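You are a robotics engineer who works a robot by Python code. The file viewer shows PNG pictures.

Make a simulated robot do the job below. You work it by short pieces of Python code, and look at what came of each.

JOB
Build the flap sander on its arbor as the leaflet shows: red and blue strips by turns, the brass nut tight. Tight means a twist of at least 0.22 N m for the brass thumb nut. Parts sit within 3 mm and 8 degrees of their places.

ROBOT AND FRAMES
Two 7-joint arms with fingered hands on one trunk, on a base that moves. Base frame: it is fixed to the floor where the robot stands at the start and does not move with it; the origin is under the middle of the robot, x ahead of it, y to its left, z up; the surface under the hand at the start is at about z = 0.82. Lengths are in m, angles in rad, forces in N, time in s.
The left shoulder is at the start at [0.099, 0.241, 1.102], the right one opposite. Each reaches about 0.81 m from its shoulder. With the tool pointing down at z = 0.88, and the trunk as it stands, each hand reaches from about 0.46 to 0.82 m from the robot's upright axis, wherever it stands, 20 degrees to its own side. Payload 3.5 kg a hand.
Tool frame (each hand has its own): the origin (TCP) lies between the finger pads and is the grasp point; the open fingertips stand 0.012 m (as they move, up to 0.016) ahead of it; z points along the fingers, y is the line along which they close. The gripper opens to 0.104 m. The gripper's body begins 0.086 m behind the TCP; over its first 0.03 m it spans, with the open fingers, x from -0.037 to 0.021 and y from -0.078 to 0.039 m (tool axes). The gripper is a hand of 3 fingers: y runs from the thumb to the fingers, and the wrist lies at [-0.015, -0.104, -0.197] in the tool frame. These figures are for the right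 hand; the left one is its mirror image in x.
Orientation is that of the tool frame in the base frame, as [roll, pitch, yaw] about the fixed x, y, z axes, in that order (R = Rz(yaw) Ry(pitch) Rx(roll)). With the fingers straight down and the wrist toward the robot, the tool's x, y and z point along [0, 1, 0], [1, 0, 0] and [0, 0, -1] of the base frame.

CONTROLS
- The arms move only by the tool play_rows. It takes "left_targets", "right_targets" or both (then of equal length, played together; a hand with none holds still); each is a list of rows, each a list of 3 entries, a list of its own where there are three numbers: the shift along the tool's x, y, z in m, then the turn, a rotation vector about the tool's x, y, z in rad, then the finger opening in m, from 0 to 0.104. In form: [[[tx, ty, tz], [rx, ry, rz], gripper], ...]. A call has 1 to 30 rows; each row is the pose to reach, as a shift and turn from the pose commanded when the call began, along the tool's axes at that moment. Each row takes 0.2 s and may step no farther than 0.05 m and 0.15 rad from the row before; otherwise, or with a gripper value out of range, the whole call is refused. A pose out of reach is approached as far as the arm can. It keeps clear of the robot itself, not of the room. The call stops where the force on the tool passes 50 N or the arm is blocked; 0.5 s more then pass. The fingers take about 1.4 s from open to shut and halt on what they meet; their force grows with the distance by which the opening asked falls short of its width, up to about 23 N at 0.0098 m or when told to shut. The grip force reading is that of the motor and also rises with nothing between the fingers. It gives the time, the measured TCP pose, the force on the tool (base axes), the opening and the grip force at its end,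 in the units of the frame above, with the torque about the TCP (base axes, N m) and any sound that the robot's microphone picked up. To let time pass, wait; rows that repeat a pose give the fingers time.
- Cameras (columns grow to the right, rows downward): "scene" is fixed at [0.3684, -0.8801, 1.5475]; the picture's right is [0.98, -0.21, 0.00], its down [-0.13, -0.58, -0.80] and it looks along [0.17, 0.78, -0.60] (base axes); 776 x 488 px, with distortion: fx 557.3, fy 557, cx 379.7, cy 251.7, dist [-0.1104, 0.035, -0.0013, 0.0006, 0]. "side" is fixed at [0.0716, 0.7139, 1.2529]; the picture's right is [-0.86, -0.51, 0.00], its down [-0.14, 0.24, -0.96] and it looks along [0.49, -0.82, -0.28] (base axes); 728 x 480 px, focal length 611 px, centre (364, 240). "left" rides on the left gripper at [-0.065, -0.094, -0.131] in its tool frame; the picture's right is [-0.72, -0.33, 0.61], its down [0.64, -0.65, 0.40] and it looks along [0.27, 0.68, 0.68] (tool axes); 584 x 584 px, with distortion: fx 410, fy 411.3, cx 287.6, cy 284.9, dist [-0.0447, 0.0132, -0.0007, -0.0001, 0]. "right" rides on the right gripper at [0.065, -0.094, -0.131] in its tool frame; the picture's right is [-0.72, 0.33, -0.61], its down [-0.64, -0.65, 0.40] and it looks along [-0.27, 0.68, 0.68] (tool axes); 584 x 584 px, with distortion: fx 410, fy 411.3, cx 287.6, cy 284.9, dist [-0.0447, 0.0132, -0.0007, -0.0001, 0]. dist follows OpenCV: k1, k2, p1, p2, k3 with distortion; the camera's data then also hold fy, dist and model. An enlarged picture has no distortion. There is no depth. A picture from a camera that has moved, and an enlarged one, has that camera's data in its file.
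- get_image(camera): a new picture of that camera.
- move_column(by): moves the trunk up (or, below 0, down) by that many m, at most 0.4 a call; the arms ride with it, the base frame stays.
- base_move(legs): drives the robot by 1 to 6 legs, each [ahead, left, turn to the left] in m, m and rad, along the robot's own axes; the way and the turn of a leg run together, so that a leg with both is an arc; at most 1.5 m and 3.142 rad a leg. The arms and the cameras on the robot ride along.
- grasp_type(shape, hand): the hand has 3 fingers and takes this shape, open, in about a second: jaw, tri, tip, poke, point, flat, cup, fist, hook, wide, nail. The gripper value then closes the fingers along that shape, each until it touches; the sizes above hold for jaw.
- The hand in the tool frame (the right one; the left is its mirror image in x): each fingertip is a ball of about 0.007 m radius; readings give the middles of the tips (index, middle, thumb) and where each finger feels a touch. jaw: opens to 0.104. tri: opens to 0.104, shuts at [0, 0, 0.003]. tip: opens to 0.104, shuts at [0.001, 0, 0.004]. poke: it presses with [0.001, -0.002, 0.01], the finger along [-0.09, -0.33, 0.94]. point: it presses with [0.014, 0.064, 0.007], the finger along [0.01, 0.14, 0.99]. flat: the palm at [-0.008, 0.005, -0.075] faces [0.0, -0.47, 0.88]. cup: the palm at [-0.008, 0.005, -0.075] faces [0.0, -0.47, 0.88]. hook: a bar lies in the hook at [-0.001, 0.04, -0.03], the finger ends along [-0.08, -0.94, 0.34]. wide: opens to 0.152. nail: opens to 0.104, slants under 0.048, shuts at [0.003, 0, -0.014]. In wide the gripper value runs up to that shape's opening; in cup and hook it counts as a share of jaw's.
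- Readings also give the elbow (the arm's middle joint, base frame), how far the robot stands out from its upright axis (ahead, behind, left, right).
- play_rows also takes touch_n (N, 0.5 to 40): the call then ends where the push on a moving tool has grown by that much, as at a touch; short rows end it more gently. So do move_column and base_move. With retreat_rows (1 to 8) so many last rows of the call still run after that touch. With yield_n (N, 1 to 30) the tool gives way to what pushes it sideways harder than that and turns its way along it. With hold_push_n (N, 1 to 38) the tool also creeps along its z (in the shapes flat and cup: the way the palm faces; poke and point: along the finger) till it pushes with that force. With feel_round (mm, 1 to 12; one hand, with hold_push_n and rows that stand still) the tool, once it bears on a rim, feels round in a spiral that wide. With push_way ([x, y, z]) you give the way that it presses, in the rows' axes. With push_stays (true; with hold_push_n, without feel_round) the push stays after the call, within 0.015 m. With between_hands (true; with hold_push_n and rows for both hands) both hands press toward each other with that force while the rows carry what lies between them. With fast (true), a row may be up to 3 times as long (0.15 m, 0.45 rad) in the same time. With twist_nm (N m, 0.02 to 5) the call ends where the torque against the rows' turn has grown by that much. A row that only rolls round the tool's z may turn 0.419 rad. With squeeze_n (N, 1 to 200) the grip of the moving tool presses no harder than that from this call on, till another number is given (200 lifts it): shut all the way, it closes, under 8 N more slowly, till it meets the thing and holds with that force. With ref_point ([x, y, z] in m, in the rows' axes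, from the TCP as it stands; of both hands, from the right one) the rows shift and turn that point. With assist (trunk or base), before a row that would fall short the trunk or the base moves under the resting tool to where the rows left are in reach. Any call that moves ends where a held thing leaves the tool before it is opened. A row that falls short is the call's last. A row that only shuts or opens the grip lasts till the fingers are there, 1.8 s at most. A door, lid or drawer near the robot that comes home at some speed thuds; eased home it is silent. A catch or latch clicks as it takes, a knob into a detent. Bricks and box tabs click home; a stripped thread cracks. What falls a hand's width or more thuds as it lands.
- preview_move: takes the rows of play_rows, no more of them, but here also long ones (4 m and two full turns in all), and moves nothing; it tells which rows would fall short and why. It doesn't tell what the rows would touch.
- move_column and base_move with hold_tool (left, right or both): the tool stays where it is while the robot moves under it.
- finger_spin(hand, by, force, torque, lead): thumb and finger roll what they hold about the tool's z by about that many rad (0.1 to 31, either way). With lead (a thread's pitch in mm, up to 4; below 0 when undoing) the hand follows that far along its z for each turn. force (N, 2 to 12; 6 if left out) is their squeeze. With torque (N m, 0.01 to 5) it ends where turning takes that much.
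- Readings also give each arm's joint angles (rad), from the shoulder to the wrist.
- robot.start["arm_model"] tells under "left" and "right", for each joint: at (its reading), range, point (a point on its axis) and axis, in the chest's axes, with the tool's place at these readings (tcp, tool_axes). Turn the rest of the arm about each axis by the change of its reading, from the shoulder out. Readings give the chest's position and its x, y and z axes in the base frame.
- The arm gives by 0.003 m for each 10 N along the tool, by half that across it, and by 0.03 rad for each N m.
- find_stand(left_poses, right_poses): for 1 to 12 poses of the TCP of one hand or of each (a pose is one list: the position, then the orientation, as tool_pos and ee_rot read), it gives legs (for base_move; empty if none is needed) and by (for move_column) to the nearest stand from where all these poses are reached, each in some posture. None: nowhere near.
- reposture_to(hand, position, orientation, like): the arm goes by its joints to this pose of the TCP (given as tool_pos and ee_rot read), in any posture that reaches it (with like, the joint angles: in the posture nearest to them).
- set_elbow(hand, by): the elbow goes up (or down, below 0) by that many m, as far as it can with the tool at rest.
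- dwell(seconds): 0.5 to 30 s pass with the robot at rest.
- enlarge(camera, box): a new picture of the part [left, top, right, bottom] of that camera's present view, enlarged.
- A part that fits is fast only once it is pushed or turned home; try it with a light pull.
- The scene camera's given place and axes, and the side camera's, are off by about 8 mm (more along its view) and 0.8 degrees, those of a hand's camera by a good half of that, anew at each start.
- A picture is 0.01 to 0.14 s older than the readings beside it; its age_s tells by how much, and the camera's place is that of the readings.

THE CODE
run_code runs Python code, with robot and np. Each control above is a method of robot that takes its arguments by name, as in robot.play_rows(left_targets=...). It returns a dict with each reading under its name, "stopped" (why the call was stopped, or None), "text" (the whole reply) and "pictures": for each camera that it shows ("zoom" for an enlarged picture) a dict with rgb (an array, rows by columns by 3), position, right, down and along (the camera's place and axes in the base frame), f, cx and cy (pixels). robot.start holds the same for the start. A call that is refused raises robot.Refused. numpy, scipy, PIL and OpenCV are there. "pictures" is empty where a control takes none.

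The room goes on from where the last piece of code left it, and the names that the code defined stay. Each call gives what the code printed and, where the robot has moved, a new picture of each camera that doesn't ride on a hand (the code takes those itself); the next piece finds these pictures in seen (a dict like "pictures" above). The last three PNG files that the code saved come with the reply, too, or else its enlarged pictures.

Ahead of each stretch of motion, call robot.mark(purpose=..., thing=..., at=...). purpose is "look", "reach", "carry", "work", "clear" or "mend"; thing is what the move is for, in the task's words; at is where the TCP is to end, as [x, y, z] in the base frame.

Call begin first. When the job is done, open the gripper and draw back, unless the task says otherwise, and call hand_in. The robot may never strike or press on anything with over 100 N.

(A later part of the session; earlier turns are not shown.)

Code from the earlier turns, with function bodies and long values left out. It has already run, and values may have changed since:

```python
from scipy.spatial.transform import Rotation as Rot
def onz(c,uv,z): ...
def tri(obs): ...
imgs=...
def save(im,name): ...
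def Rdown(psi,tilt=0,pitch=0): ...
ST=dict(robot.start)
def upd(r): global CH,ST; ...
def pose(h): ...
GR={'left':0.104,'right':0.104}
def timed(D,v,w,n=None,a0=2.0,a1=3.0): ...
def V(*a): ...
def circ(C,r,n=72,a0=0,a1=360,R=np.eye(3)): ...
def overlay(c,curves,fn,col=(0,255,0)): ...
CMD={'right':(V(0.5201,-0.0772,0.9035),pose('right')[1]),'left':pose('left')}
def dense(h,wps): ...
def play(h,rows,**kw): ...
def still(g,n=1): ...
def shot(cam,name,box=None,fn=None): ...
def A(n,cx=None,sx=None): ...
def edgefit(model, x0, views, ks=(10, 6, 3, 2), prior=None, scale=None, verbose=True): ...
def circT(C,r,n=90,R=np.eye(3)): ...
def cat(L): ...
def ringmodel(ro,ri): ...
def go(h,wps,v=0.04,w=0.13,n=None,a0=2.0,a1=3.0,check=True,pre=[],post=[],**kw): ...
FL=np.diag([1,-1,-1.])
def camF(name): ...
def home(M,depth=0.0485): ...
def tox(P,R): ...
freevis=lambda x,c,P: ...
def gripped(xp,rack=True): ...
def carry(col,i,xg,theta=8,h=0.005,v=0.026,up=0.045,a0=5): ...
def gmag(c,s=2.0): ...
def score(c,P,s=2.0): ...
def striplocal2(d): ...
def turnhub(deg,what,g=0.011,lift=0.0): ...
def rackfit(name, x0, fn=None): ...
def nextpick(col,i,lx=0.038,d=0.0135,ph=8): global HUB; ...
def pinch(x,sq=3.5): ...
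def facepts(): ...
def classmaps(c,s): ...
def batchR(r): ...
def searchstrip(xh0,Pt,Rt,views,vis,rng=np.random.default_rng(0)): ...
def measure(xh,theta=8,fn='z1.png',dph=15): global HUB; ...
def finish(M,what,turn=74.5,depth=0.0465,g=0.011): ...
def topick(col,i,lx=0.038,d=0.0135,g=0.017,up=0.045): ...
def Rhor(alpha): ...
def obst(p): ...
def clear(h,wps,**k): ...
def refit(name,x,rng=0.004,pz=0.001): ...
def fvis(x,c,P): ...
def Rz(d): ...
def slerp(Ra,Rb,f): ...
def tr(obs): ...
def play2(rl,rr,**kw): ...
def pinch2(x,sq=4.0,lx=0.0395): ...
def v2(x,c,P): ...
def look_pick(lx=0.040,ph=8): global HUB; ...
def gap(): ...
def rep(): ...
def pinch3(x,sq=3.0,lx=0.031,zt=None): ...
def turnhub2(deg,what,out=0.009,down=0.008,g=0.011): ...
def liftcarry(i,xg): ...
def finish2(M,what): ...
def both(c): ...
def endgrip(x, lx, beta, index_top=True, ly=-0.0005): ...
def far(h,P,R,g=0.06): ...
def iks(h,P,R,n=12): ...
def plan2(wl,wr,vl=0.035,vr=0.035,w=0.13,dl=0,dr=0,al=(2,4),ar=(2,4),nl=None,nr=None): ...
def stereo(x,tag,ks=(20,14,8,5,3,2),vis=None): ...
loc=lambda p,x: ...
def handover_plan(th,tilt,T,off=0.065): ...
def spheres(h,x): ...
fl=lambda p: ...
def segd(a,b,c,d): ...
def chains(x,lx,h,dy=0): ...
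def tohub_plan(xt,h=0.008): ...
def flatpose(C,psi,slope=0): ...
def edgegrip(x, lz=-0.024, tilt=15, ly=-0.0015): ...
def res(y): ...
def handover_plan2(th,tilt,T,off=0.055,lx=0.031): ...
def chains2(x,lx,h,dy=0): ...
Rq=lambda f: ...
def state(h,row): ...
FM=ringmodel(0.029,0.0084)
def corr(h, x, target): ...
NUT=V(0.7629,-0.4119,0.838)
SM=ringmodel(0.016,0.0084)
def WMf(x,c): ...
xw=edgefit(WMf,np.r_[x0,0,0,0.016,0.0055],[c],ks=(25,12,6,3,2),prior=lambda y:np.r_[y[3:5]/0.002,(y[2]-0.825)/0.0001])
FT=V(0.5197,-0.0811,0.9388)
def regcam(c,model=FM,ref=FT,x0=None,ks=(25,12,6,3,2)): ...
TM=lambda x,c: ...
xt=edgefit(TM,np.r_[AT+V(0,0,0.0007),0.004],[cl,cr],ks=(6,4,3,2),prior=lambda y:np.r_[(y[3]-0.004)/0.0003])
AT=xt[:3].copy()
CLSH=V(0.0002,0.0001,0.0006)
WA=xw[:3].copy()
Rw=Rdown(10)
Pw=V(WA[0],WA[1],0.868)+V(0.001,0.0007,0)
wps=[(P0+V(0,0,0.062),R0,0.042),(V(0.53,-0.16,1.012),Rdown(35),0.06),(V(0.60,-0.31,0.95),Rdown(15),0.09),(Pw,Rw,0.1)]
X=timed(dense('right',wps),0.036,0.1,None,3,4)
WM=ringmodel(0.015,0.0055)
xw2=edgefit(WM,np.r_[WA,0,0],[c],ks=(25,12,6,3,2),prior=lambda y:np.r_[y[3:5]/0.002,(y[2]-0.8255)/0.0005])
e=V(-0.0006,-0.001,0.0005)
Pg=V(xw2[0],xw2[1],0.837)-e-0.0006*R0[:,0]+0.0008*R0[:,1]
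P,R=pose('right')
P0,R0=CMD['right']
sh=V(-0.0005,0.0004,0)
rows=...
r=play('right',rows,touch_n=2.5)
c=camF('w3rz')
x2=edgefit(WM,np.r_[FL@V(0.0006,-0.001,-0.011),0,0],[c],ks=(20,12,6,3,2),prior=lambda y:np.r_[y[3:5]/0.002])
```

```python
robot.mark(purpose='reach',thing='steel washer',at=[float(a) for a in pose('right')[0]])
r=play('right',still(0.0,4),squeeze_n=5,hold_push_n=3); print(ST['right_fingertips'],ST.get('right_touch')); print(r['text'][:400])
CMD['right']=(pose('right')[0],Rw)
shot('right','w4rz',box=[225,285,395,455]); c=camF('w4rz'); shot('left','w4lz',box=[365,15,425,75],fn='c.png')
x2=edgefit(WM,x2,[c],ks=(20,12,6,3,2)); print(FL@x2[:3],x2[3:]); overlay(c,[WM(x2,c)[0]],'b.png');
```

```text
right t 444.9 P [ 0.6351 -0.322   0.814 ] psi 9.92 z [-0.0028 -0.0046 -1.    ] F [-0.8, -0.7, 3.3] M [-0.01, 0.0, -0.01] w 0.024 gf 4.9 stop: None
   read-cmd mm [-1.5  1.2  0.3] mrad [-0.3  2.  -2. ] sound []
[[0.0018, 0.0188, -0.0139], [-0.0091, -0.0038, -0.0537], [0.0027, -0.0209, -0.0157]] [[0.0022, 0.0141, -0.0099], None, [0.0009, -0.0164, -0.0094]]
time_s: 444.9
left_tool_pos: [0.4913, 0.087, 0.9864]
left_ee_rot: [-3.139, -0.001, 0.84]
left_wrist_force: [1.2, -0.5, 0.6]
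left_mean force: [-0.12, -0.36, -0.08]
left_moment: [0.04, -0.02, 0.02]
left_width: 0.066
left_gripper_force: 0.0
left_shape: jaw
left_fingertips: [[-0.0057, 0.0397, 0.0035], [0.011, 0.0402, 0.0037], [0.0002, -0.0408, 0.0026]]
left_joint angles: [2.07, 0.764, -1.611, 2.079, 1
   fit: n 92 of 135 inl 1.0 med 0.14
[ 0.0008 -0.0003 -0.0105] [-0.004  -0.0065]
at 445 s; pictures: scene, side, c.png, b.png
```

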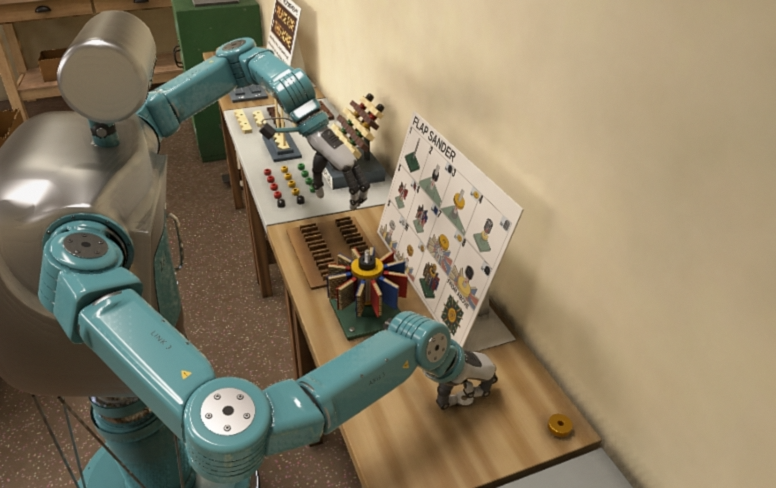

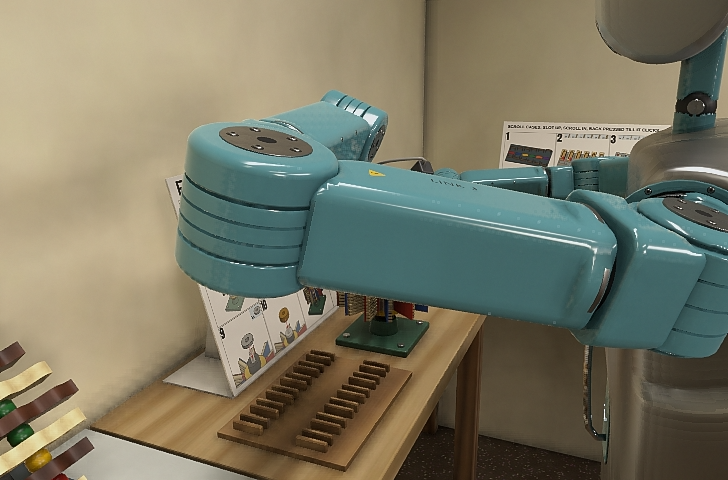

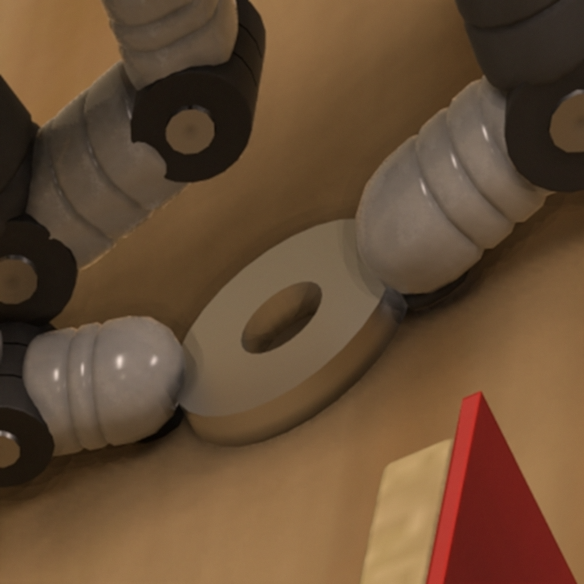

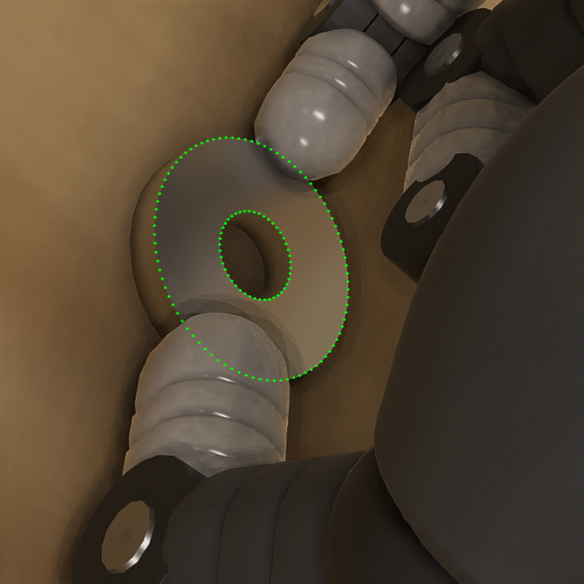

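```python
P0,R0=CMD['right']
robot.mark(purpose='carry',thing='steel washer',at=[float(a) for a in P0+V(0,0,0.018)])
r=play('right',[[[0,0,-z],[0,0,0],0.0] for z in(0.003,0.009,0.015,0.018)]); print(ST['right_fingertips'],ST.get('right_touch'))
shot('right','w5rz',box=[225,285,395,455]); c=camF('w5rz'); shot('left','w5lz',box=[355,0,425,70],fn='c.png')
x3=edgefit(WM,x2,[c],ks=(20,12,6,3,2)); print(FL@x3[:3],x3[3:]); overlay(c,[WM(x3,c)[0]],'b.png');
```

```text
right t 446.0 P [ 0.6357 -0.3221  0.8316] psi 9.92 z [-0.0028 -0.0046 -1.    ] F [0.1, -0.2, -0.4] M [0.0, -0.01, 0.02] w 0.0231 gf 4.5 stop: None
   read-cmd mm [ 0.6 -0.1 -0.4] mrad [-4.6  2.8 -1.3] sound []
[[0.0017, 0.0183, -0.0126], [-0.0094, -0.0032, -0.0565], [0.0036, -0.0206, -0.0154]] [[0.0041, 0.0139, -0.0065], None, [0.0012, -0.016, -0.0066]]
   fit: n 95 of 135 inl 1.0 med 0.09
[ 0.0021  0.0001 -0.0088] [ 0.0397 -0.0235]
at 446 s; pictures: scene, side, c.png, b.png
```

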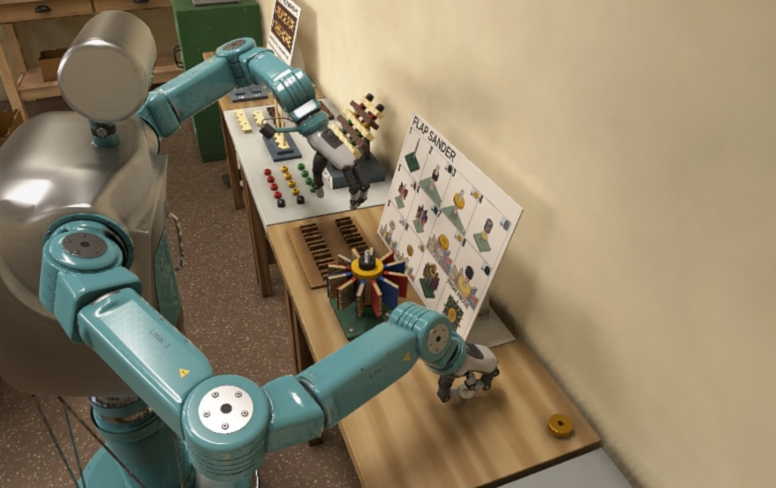

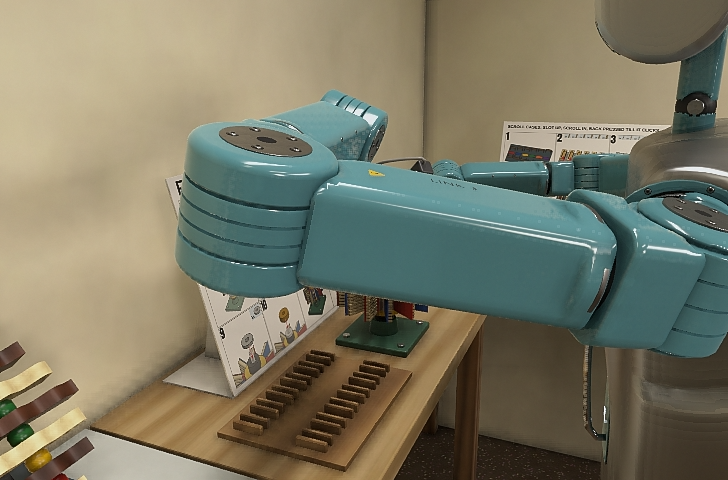

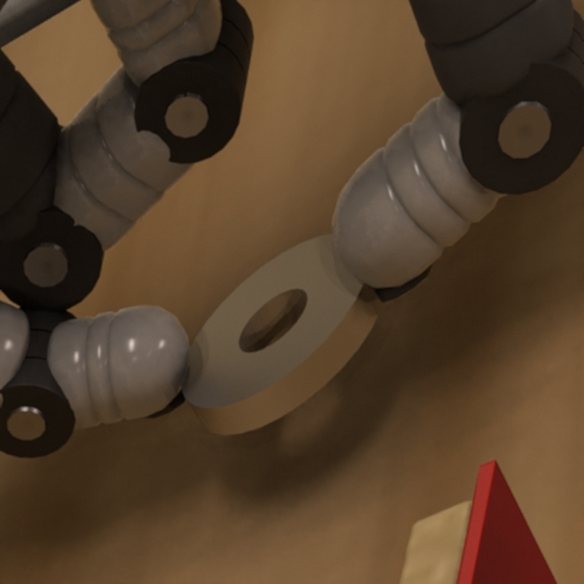

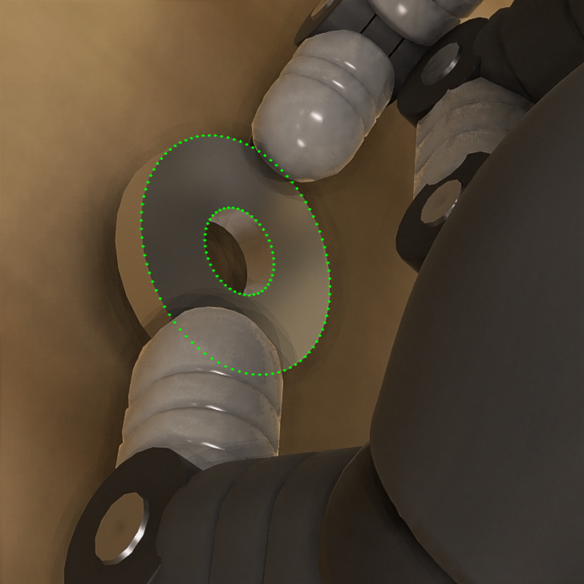

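```python
import time; time.sleep(1.5)
shot('right','w6rz',box=[225,285,395,455]); c=camF('w6rz')
x4=edgefit(WM,x3,[c],ks=(10,6,3,2)); print(FL@x4[:3],x4[3:]); print(imgs['w6rz'][1].get('age_s'))
P0,R0=CMD['right']; Rt=Rdown(38); off=Rt@(FL@x4[:3]); Pt=V(AT[0],AT[1],0.988)-off; print(Pt)
wps=[(P0+V(-0.01,0,0.04),R0,0),(V(0.565,-0.27,0.945),Rdown(20),0),(V(0.527,-0.16,0.99),Rdown(34),0),(Pt,Rt,0)]
clear('right',wps); X=timed(dense('right',wps),0.02,0.05,None,4,5); print(len(X)); print(np.round(X[:,:3],3))
```

```text
fit: n 96 of 135 inl 1.0 med 0.1
[ 0.0021  0.     -0.0088] [ 0.0397 -0.0236]
0.015
[ 0.5214 -0.0831  0.9792]
   clearance {'wheel': (np.float64(0.059), 'fingers'), 'arbor': (np.float64(0.027), 'fingers'), 'leaflet': (np.float64(0.06), 'fingers'), 'table': (np.float64(0.023), 'fingers')}
22
[[ 0.634 -0.322  0.834]
 [ 0.632 -0.322  0.841]
 [ 0.628 -0.32   0.853]
 [ 0.622 -0.317  0.868]
 [ 0.613 -0.31   0.884]
 [ 0.603 -0.302  0.899]
 [ 0.592 -0.293  0.912]
 [ 0.582 -0.282  0.925]
 [ 0.572 -0.27   0.936]
 [ 0.564 -0.255  0.947]
 [ 0.556 -0.24   0.956]
 [ 0.549 -0.224  0.964]
 [ 0.543 -0.206  0.971]
 [ 0.538 -0.188  0.976]
 [ 0.533 -0.17   0.98 ]
 [ 0.53  -0.151  0.982]
 [ 0.527 -0.131  0.983]
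 [ 0.524 -0.114  0.982]
 [ 0.523 -0.1    0.981]
 [ 0.522 -0.091  0.98 ]
 [ 0.522 -0.085  0.979]
 [ 0.521 -0.083  0.979]]
at 446 s; pictures: 1001_zoom.png
```

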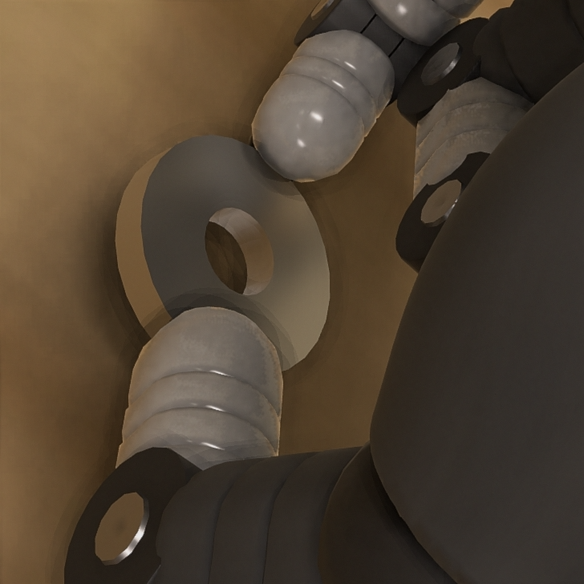

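```python
robot.mark(purpose='carry',thing='steel washer',at=[float(a) for a in Pt])
r=go('right',wps,v=0.02,w=0.05,a0=4,a1=5); print(ST['right_fingertips'],ST.get('right_touch'))
shot('right','w7z',box=[225,285,395,455]); c=camF('w7z'); x5=edgefit(WM,x4,[c],ks=(20,10,6,3,2)); print(FL@x5[:3],x5[3:])
shot('right','w7rz',box=[165,290,365,490]); shot('left','w7lz',box=[300,25,460,185])
save(np.hstack([imgs['w7lz'][1]['rgb'],imgs['w7rz'][1]['rgb']]),'a.png')
```

```text
right t 450.7 P [ 0.5221 -0.0832  0.9778] psi 38.00 z [ 0.0015 -0.0026 -1.    ] F [-0.5, -0.1, -1.7] M [-0.01, -0.01, -0.01] w 0.0225 gf 2.9 stop: None
   read-cmd mm [ 0.7 -0.1 -1.4] mrad [-2.6 -1.5 -0. ] sound []
[[0.0038, 0.0177, -0.0126], [-0.0083, -0.0039, -0.0543], [0.0031, -0.0214, -0.0144]] [[0.0021, 0.014, -0.0072], None, [0.0007, -0.0169, -0.0075]]
   fit: n 86 of 135 inl 0.99 med 0.11
[ 0.002  -0.     -0.0083] [ 0.0287 -0.0106]
at 451 s; pictures: scene, side, a.png
```

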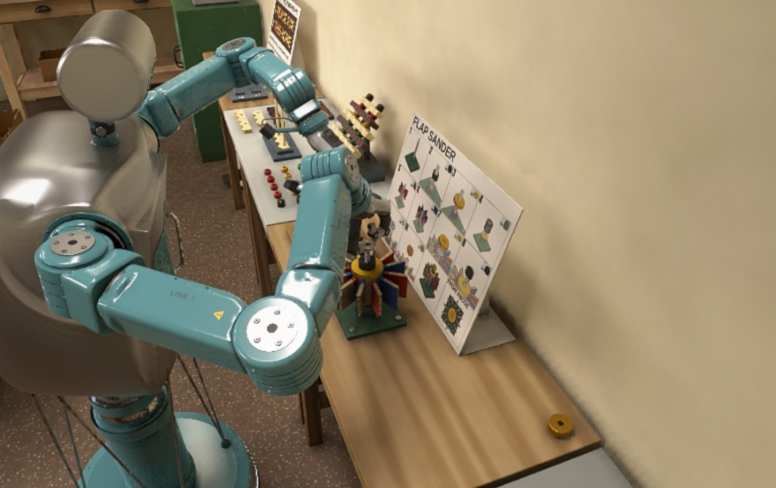

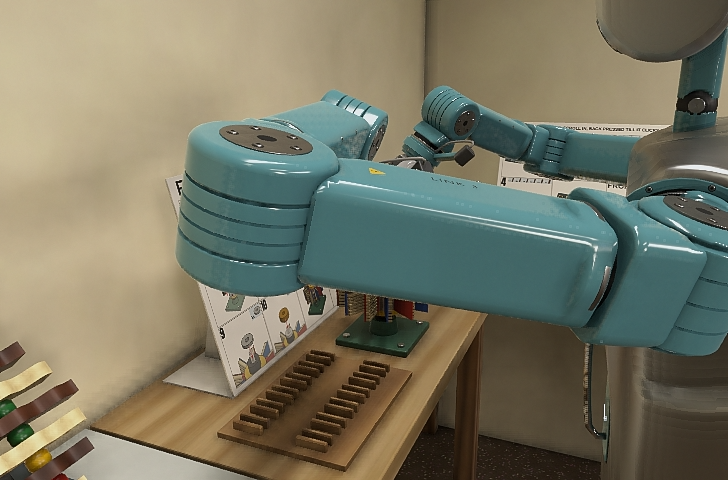

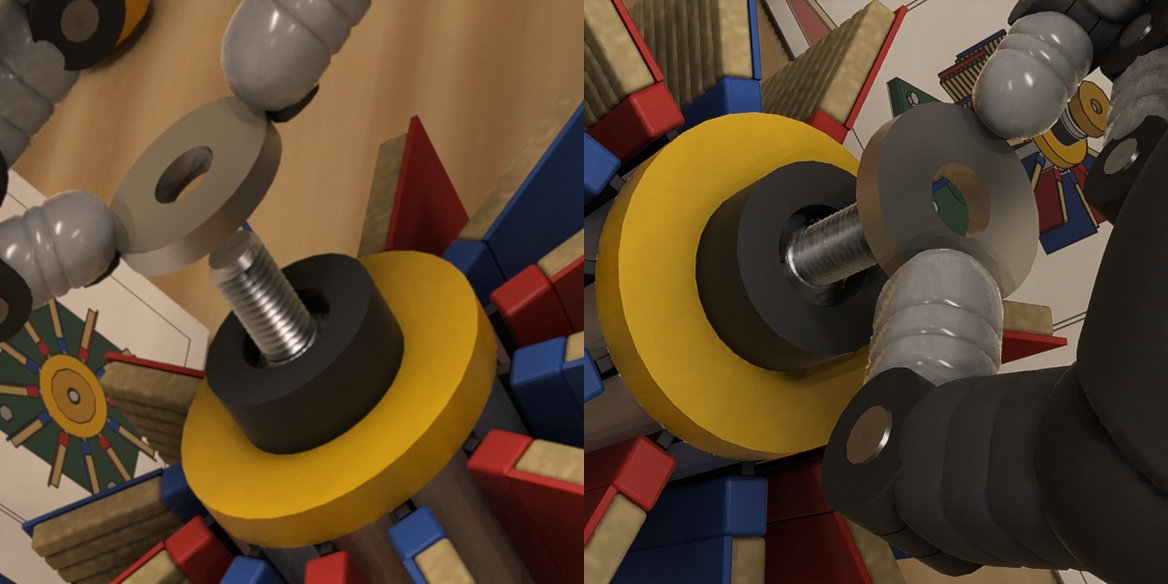

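```python
def camL(n):
    c=dict(A(n)); c['position']=np.array(c['position'])+CLSH; return c
cl0=camL('w1lz')
print(edgefit(FM,np.r_[FT,0,0],[cl0],ks=(6,3,2),prior=lambda y:np.r_[y[3:5]/0.001,(y[2]-FT[2])/0.00005]))
ST2=edgefit(SM,np.r_[0.5199,-0.0812,0.9528,0,0],[cl0],ks=(10,6,3,2),prior=lambda y:np.r_[y[3:5]/0.001,(y[2]-0.9528)/0.00005])[:3]; print(ST2)
print(edgefit(TM,np.r_[AT,0.004],[cl0],ks=(4,3,2),prior=lambda y:np.r_[(y[3]-0.004)/0.00003,(y[2]-AT[2])/0.00005]))
def STK(x,c):
    d=x[:3]-FT; I=np.eye(3)
    return cat([circT(FT+d,0.029,90,I),circT(ST2+d,0.016,60,I),circT(ST2+d,0.0084,30,I)])
def regL(n):
    c=camL(n); x=edgefit(STK,np.r_[FT,0,0],[c],ks=(5,3,2),prior=lambda y:np.r_[y[3:5]/0.001,(y[2]-FT[2])/0.00005]); print('   left ref',np.round(1000*(x[:3]-FT),2)); c['position']=c['position']+FT-x[:3]; return c
cl=regL('w7lz'); cr=regcam(A('w7rz'),STK,ks=(15,10,6,3,2))
P,R=pose('right'); x0=np.r_[P+R@(FL@x5[:3]),0,0]
xr=edgefit(WM,x0,[cr],ks=(15,10,6,3,2)); xs=edgefit(WM,xr,[cl,cr],ks=(15,10,6,3,2)); print(xr,xs,AT,sep='\n')
a=overlay(cl,[WM(xs,cl)[0],STK(np.r_[FT,0,0],cl)[0],circ(AT,0.004,24)],None); b=overlay(cr,[WM(xs,cr)[0],STK(np.r_[FT,0,0],cr)[0]],None); save(np.hstack([a,b]),'a.png')
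```

```text
fit: n 51 of 135 inl 1.0 med 0.11
[ 0.5197 -0.0811  0.9388 -0.0001 -0.    ]
   fit: n 74 of 135 inl 0.97 med 0.31
[ 0.5198 -0.0816  0.9528]
   fit: n 24 of 40 inl 1.0 med 0.17
[ 0.5201 -0.0814  0.9724  0.004 ]
   fit: n 113 of 180 inl 0.98 med 0.19
   left ref [-0.   -0.01 -0.01]
   fit: n 101 of 180 inl 0.99 med 0.18
   ref seen at [ 0.1  1.1 -0.7]
   fit: n 87 of 135 inl 0.99 med 0.1
   fit: n 174 of 270 inl 0.98 med 0.12
[ 0.5209 -0.0828  0.9873 -0.0117  0.0278]
[ 0.5206 -0.0829  0.9875 -0.0068  0.0301]
[ 0.5201 -0.0814  0.9724]
at 451 s; pictures: a.png
```

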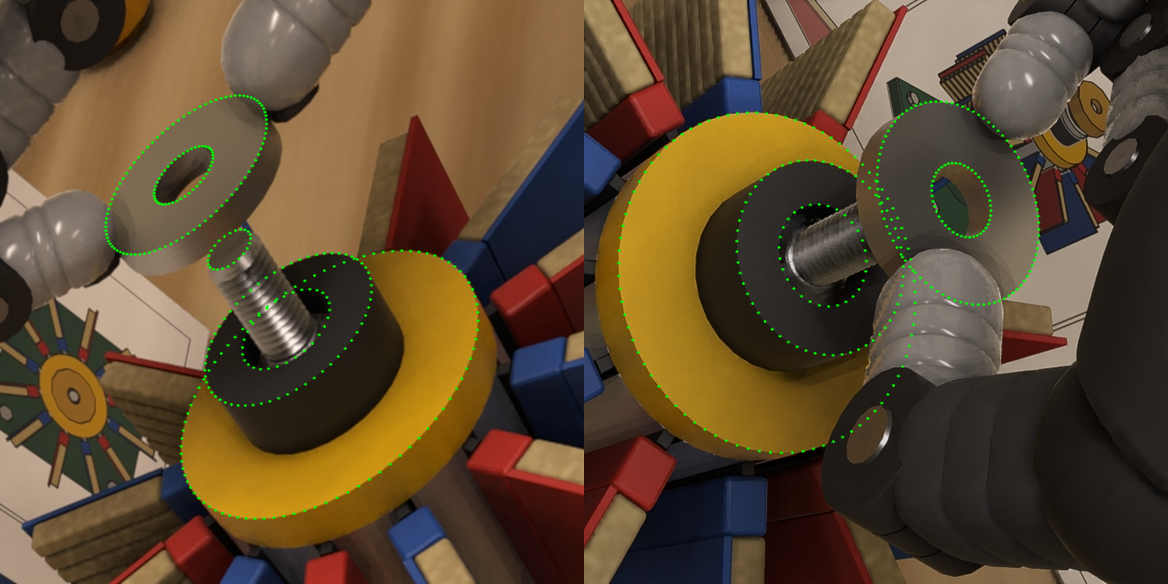

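```python
Pn,Rn=corr('right',xs,V(AT[0],AT[1],0.9792)); print(Pn)
robot.mark(purpose='carry',thing='steel washer',at=[float(a) for a in Pn-V(0,0,0.018)])
r=go('right',[(Pn+V(0,0,0.003),Rn,0),(Pn,Rn,0)],v=0.004,w=0.015,a0=1.5,a1=2)
def stereo(tag,M,x0,boxr=[175,280,375,480],ks=(15,10,6,3,2),prior=None):
    shot('right',tag+'rz',box=boxr); shot('left',tag+'lz',box=[300,25,460,185])
    cl=regL(tag+'lz'); cr=regcam(A(tag+'rz'),STK,ks=(12,6,3,2))
    xs=edgefit(M,x0,[cl,cr],ks=ks,prior=prior); print(xs,'off tip mm',np.round(1000*(xs[:3]-AT),2))
    a=overlay(cl,[M(xs,cl)[0],circ(AT,0.004,24)],None); b=overlay(cr,[M(xs,cr)[0],STK(np.r_[FT,0,0],cr)[0][:90]],None); save(np.hstack([a,b]),'a.png')
    return xs,cl,cr
xs,cl,cr=stereo('w8',WM,np.r_[AT[0],AT[1],0.979,0,0])
```

```text
[ 0.5212 -0.0816  0.9709]
right t 451.8 P [ 0.5213 -0.0843  0.9703] psi 37.90 z [ 0.0262  0.0014 -0.9997] F [0.1, -0.5, -0.7] M [-0.01, 0.0, -0.01] w 0.0225 gf 3.2 stop: None
   read-cmd mm [ 0.1 -2.7 -0.6] mrad [-5.4  3.9 -1.9] sound []
   fit: n 105 of 180 inl 0.98 med 0.18
   left ref [-0.04 -0.03 -0.01]
   fit: n 84 of 180 inl 1.0 med 0.19
   ref seen at [-0.4 -0.8 -0.1]
   fit: n 171 of 270 inl 0.99 med 0.14
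[ 0.5202 -0.0818  0.979  -0.0026  0.0035] off tip mm [ 0.11 -0.4   6.59]
at 452 s; pictures: scene, side, a.png
```

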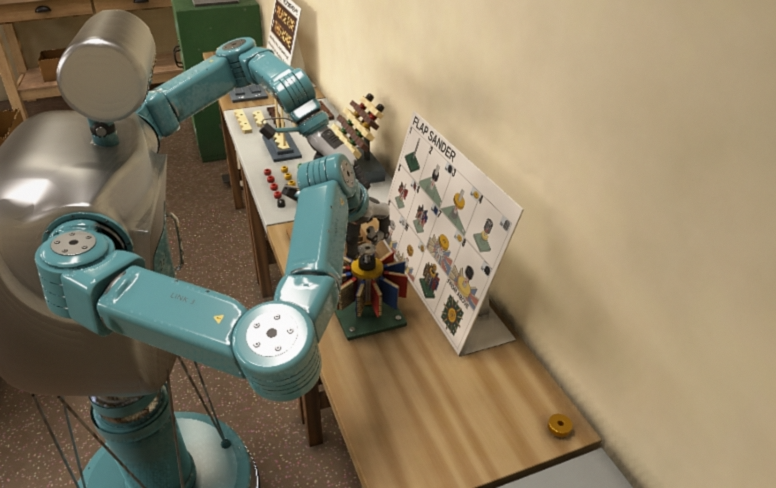

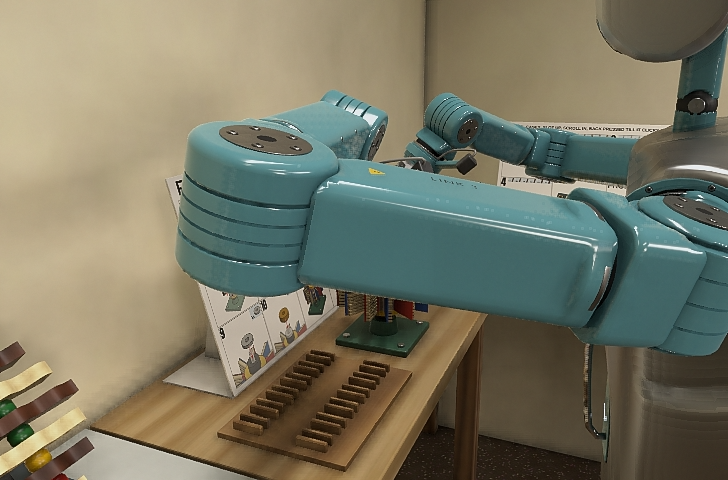

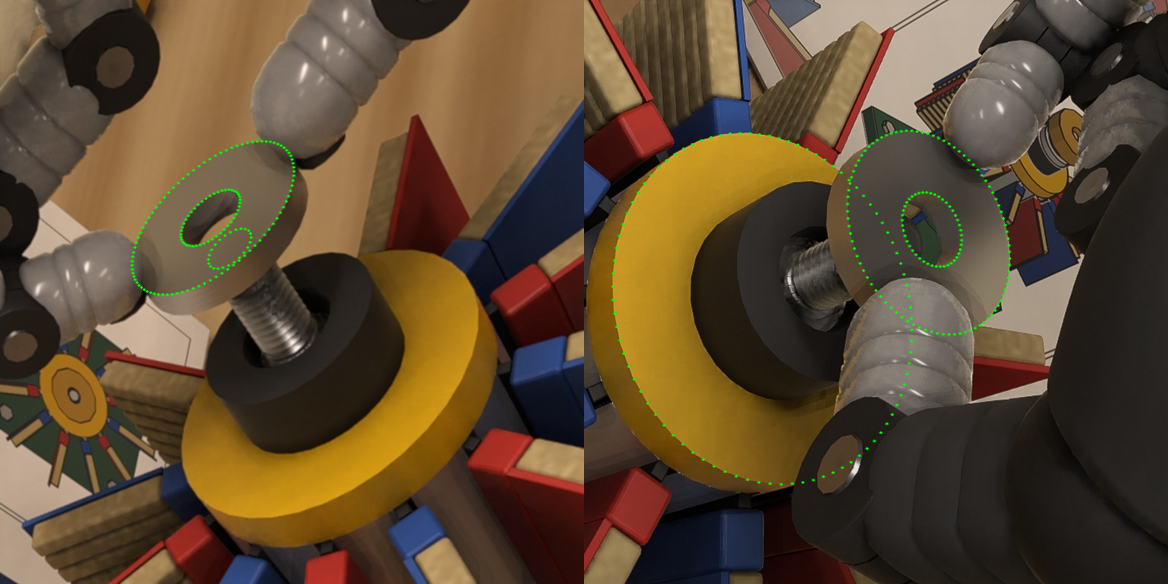

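```python
p,res=tri([(cl,np.array([112.,68])),(cr,np.array([512.,184]))]); print(p,res); P,R=pose('right'); print('pin rel. washer top centre (tool axes)',np.round(1000*R.T@(p-xs[:3]),1))
shot('left','w8l',box=[260,0,400,140],fn='b.png');
```

```text
[ 0.5228 -0.0854  1.0072] [array([-1.2, -0.6]), array([-1.5,  0.6])]
pin rel. washer top centre (tool axes) [ -4.8   0.4 -28.1]
at 452 s; pictures: b.png
```

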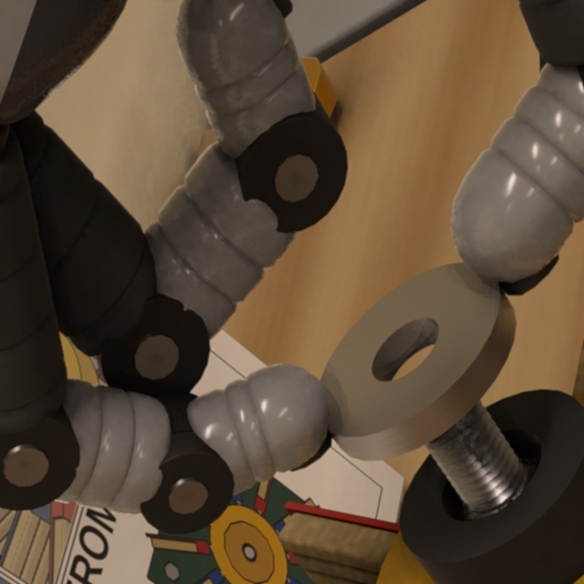

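```python
P0,R0=CMD['right']; sh=V(-0.0001,0.0004,0)
r=go('right',[(P0+sh+V(0,0,-0.0015),R0,0),(P0+sh+V(0,0,-0.004),R0,0),(P0+sh+V(0,0,-0.0202),R0,0)],v=0.003,a0=3,a1=3,touch_n=3.5); print(ST['right_fingertips'],ST.get('right_touch'))
xs,cl,cr=stereo('w9',WM,np.r_[AT[0],AT[1],0.959,0,0],boxr=[190,270,390,470])
```

```text
right t 454.3 P [ 0.5216 -0.0824  0.9487] psi 37.90 z [ 0.0256  0.0022 -0.9997] F [0.0, -1.1, 0.2] M [0.02, 0.04, -0.02] w 0.0225 gf 3.1 stop: None
   read-cmd mm [ 0.5 -1.2 -2. ] mrad [-4.6  4.5 -1.9] sound []
[[0.0038, 0.0177, -0.0126], [-0.0087, -0.0046, -0.0529], [0.0029, -0.0201, -0.0141]] [[0.0039, 0.0132, -0.0068], None, [0.0014, -0.0158, -0.0067]]
   fit: n 78 of 180 inl 0.97 med 0.15
   left ref [ 0.01 -0.06 -0.  ]
   fit: n 61 of 180 inl 0.95 med 0.14
   ref seen at [ 0.1  0.  -0.3]
   fit: n 155 of 270 inl 1.0 med 0.12
[ 0.5198 -0.0807  0.9586  0.0056 -0.0083] off tip mm [ -0.29   0.7  -13.79]
at 454 s; pictures: scene, side, a.png
```

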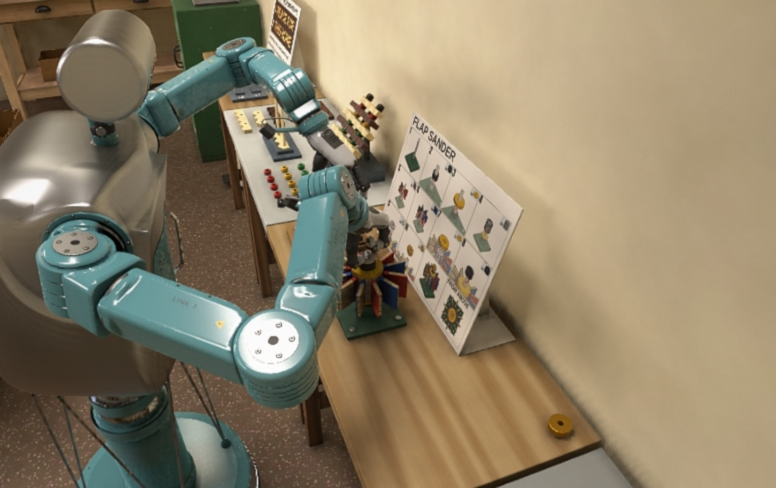

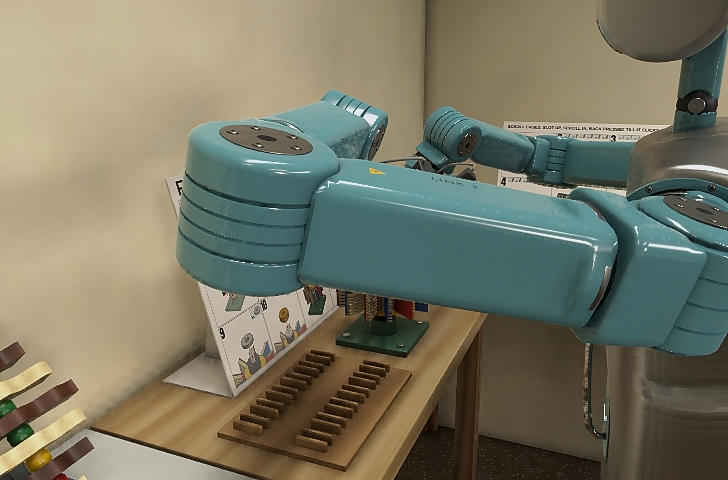

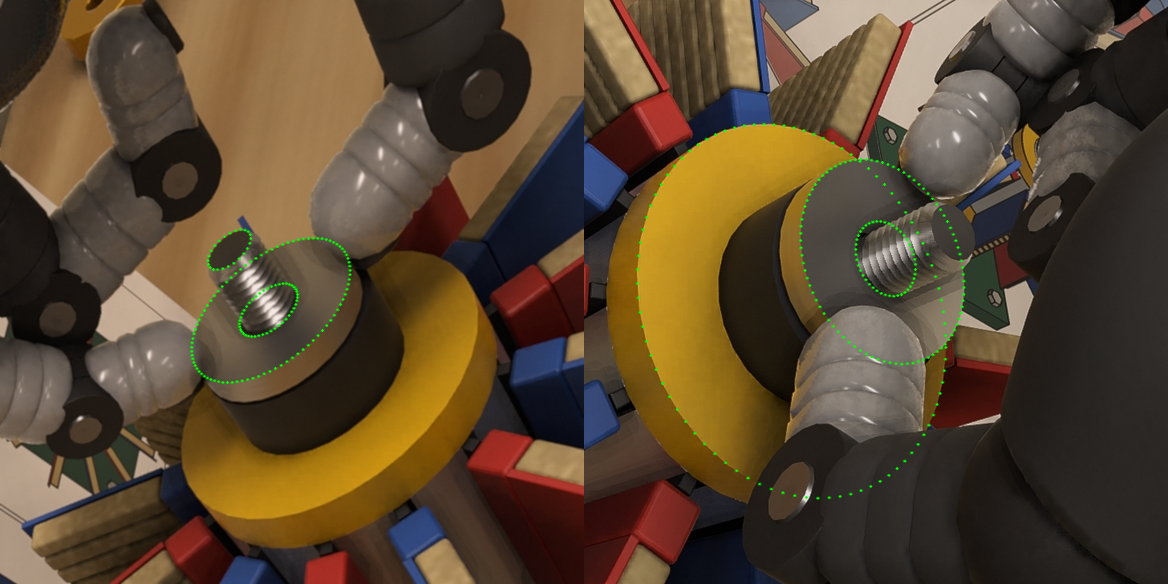

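```python
for psi in(10,0,-8,-15,-25):
    for z in(0.837,0.88):
        rows=[[ (CMD['right'][1].T@(p-CMD['right'][0])).tolist(), Rot.from_matrix(CMD['right'][1].T@R_).as_rotvec().tolist(),0.05] for p,R_ in[(V(0.52,-0.085,1.0),Rdown(38)),(V(0.6,-0.33,0.97),Rdown(15)),(V(NUT[0],NUT[1],z),Rdown(psi))]]
        print(psi,z,robot.preview_move(right_targets=rows)['text'].split('\n')[0][:400])
im=imgs['f1d'][1]['rgb'].astype(float).mean(2); pr=im[205:288,352:376].mean(1); pr-=np.convolve(pr,np.ones(13)/13,'same'); pr=pr[6:-6]
f=np.abs(np.fft.rfft(pr*np.hanning(len(pr)),4096)); k=f[200:].argmax()+200; print('period px',4096/k,'mm',4096/k/3.83/np.cos(np.radians(16)))
shot('side','lf10',box=[265,285,335,365],fn='b.png'); shot('left','thr',box=[345,75,395,125],fn='c.png');
```

```text
10 0.837 right hand would fall short: row 3 (row 3: the arm is stretched; short by 0.026 m and 0.017 rad; the last pose is in reach with the trunk moved by -0.05 m; with assist the robot looks for a place from which the rows are in reach)
10 0.88 right hand would fall short: row 3 (row 3: the arm is stretched; short by 0.021 m and 0.017 rad; the last pose is in reach with the trunk moved by -0.05 m; with assist the robot looks for a place from which the rows are in reach)
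0 0.837 right hand would fall short: row 3 (row 3: the arm is stretched; short by 0.014 m and 0.017 rad; the last pose is in reach with the trunk moved by -0.15 m; with assist the robot looks for a place from which the rows are in reach)
0 0.88 right hand would fall short: row 3 (row 3: the arm is stretched; short by 0.01 m and 0.017 rad; the last pose is in reach with the trunk moved by -0.05 m; with assist the robot looks for a place from which the rows are in reach)
-8 0.837 right hand would fall short: row 3 (row 3: the arm is stretched; short by 0.008 m and 0.017 rad; the last pose is in reach with the trunk moved by -0.15 m; with assist the robot looks for a place from which the rows are in reach)
-8 0.88 right hand would fall short: row 3 (row 3: the arm is stretched; short by 0.003 m and 0.0 rad; the last pose is in reach with the trunk moved by -0.15 m; with assist the robot looks for a place from which the rows are in reach)
-15 0.837 right hand would fall short: row 3 (row 3: the arm is stretched; short by 0.004 m and 0.017 rad; the last pose is in reach with the trunk moved by -0.15 m; with assist the robot looks for a place from which the rows are in reach)
-15 0.88 every row is in reach
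-25 0.837 every row is in reach
-25 0.88 every row is in reach
period px 5.396574440052701 mm 1.4658102729952913
at 454 s; pictures: scene, side, b.png, c.png
```

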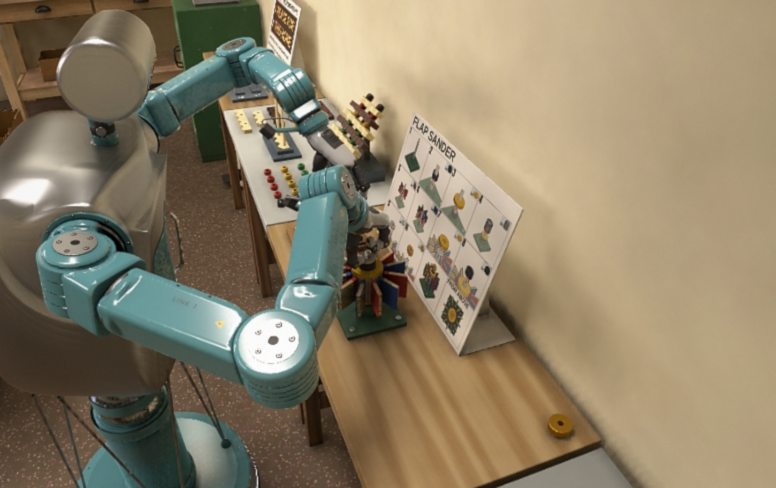

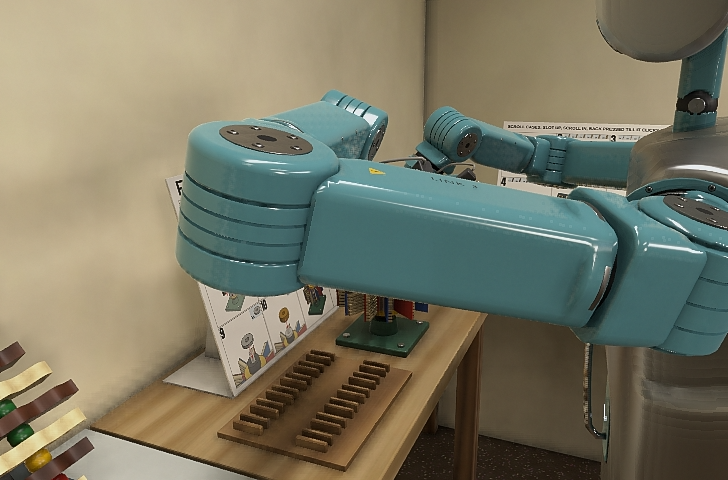

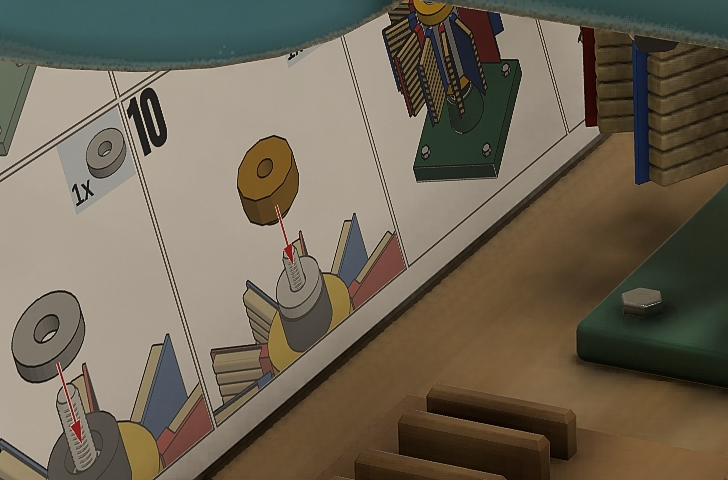

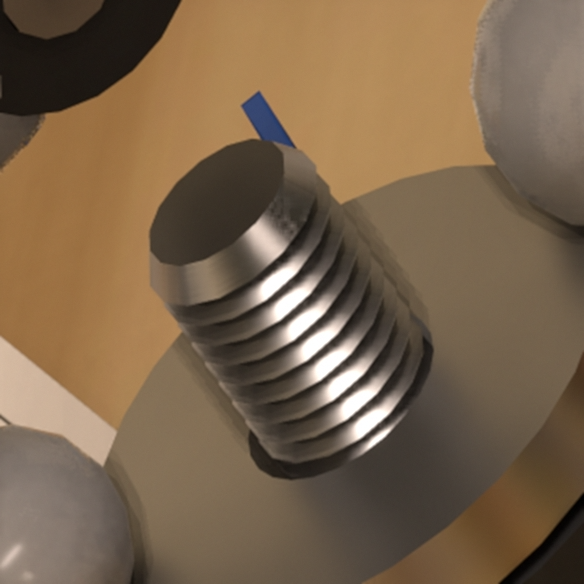

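```python
c=shot('scene','nutsc',box=[520,385,620,465],fn='a.png'); c=A('nutsc')
def GON(x,c=None,n=12,k=8):
    a=x[5]+np.arange(n+1)*2*np.pi/n+np.pi/n; R=Rot.from_rotvec([x[3],x[4],0]).as_matrix(); Vt=np.c_[np.cos(a),np.sin(a),0*a]*x[6]
    t=(np.arange(k)+.5)/k; P=np.vstack([Vt[i]+np.outer(t,Vt[i+1]-Vt[i]) for i in range(n)]); T=np.repeat(np.diff(Vt,axis=0),k,0); T/=np.linalg.norm(T,axis=1,keepdims=True)
    return cat([(x[:3]+P@R.T,T@R.T),circT(x[:3],x[7],30,R)])
best=[]
for ph in range(0,30,6):
    x=edgefit(GON,np.r_[NUT,0,0,np.radians(ph),0.02,0.005],[c],ks=(10,6,3,2),prior=lambda y:np.r_[y[3:5]/0.001,(y[2]-0.838)/0.0001],verbose=True); print(np.round(x,4),np.degrees(x[5])%30); best.append(x)
overlay(c,[GON(best[2])[0]],'b.png')
cs=A('s400'); print(onz(cs,np.array([[601,442.],[517,337]]),0.8213))
c=A('p1r'); print(onz(c,np.array([[100,63.],[200,143],[300,222],[365,280]]),0.8213))
print([n for n in imgs if imgs[n][0]=='r'][-40:])
```

```text
fit: n 88 of 126 inl 1.0 med 0.16
[ 0.7623 -0.4125  0.838  -0.0001  0.      0.004   0.0189  0.0052] 0.2298815889030753
   fit: n 91 of 126 inl 1.0 med 0.16
[ 0.7623 -0.4125  0.838  -0.      0.      0.0024  0.0189  0.0052] 0.1398748559217982
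   fit: n 71 of 126 inl 1.0 med 0.18
[ 0.7623 -0.4124  0.838  -0.      0.      0.016   0.0189  0.0052] 0.9149498983434846
   fit: n 84 of 126 inl 1.0 med 0.23
[ 0.7623 -0.4125  0.838  -0.0001  0.      0.5197  0.0189  0.0052] 29.77781086965472
   fit: n 91 of 126 inl 0.99 med 0.16
[ 0.7623 -0.4125  0.838  -0.      0.      0.5259  0.0189  0.0052] 0.1307932473885458
[[ 0.818  -0.45    0.8213]
 [ 0.7814 -0.2022  0.8213]]
[[ 0.7805 -0.2112  0.8213]
 [ 0.7977 -0.2884  0.8213]
 [ 0.8197 -0.3807  0.8213]
 [ 0.8306 -0.4555  0.8213]]
['h4rz', 'k1r', 'k1rz', 'k2r', 'k2rz', 'k3r', 'k3rz', 'k4rz', 'k5r', 'k5rz', 'M58r', 'M58rh', 'M58rs', 'M59r', 'M59rh', 'M59rs', 'B60r', 'Hph3', 'p1r', 'p1sp', 'p1wa', 'p2r', 'p2sp', 'p3sp', 'p4r', 'p4rz', 'p5rz', 'p6rz', 'w1r', 'w1rz', 'w2r', 'w2rz', 'w3rz', 'w4rz', 'w5rz', 'w6rz', 'w7z', 'w7rz', 'w8rz', 'w9rz']
at 454 s; pictures: a.png, b.png
```

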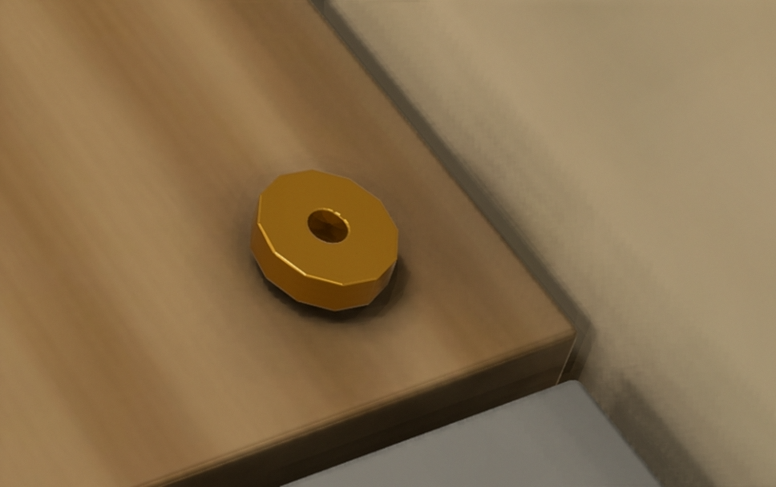

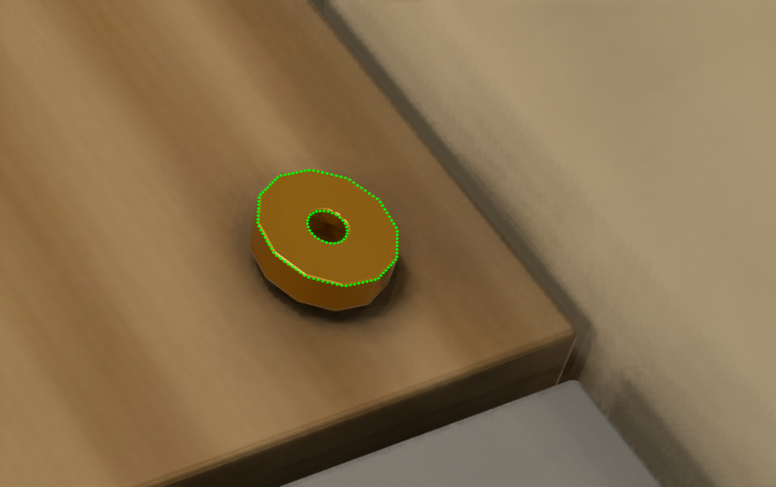

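```python
NUT=best[1][:3].copy()
def pv(ps):
    rows=[[ (CMD['right'][1].T@(p-CMD['right'][0])).tolist(), Rot.from_matrix(CMD['right'][1].T@R_).as_rotvec().tolist(),0.05] for p,R_ in ps]
    return robot.preview_move(right_targets=rows)['text'].split('\n')[0][:300]
for psi in(-30,-27):
  for dx in(0,0.003,0.006,0.01):
    print(psi,dx,pv([(V(0.52,-0.085,1.0),Rdown(38)),(V(0.6,-0.33,0.97),Rdown(5)),(V(NUT[0]+dx-0.02,NUT[1],0.88),Rdown(psi)),(V(NUT[0]+dx,NUT[1],0.836),Rdown(psi))]))
Rn_=Rdown(-30); e_=Rot.from_matrix(Rn_).as_euler('xyz').tolist(); ea=Rot.from_matrix(Rdown(38)).as_euler('xyz').tolist()
r=robot.find_stand(right_poses=[[NUT[0]+0.012,NUT[1],0.836]+e_,[0.52,-0.081,0.99]+ea]); print(r['text'])
print(ST['chest position'],ST['right_joint angles'])
```

```text
-30 0 right hand would fall short: row 4 (row 4: the arm is stretched; short by 0.005 m and 0.0 rad; the last pose is in reach with the trunk moved by -0.1 m; with assist the robot looks for a place from which the rows are in reach)
-30 0.003 right hand would fall short: row 4 (row 4: the arm is stretched; short by 0.011 m and 0.0 rad; the last pose is in reach with the trunk moved by -0.15 m; with assist the robot looks for a place from which the rows are in reach)
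-30 0.006 right hand would fall short: row 4 (row 4: the arm is stretched; short by 0.017 m and 0.0 rad; the last pose is in reach with the trunk moved by -0.15 m; with assist the robot looks for a place from which the rows are in reach)
-30 0.01 right hand would fall short: row 4 (row 4: the arm is stretched; short by 0.024 m and 0.0 rad; the last pose is in reach with the trunk moved by -0.15 m; with assist the robot looks for a place from which the rows are in reach)
-27 0 right hand would fall short: row 4 (row 4: the arm is stretched; short by 0.003 m and 0.0 rad; the last pose is in reach with the trunk moved by -0.1 m; with assist the robot looks for a place from which the rows are in reach)
-27 0.003 right hand would fall short: row 4 (row 4: the arm is stretched; short by 0.009 m and 0.0 rad; the last pose is in reach with the trunk moved by -0.15 m; with assist the robot looks for a place from which the rows are in reach)
-27 0.006 right hand would fall short: row 4 (row 4: the arm is stretched; short by 0.015 m and 0.0 rad; the last pose is in reach with the trunk moved by -0.15 m; with assist the robot looks for a place from which the rows are in reach)
-27 0.01 right hand would fall short: row 4 (row 4: the arm is stretched; short by 0.024 m and 0.0 rad; the last pose is in reach with the trunk moved by -0.15 m; with assist the robot looks for a place from which the rows are in reach)
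legs: [[0.075, -0.075, 0.0]]
by: -0.1
[0.0777, 0.0005, 1.1096] [1.621, 0.688, -1.234, 2.023, 1.141, -1.3, 0.646]
at 454 s; pictures: scene, side
```

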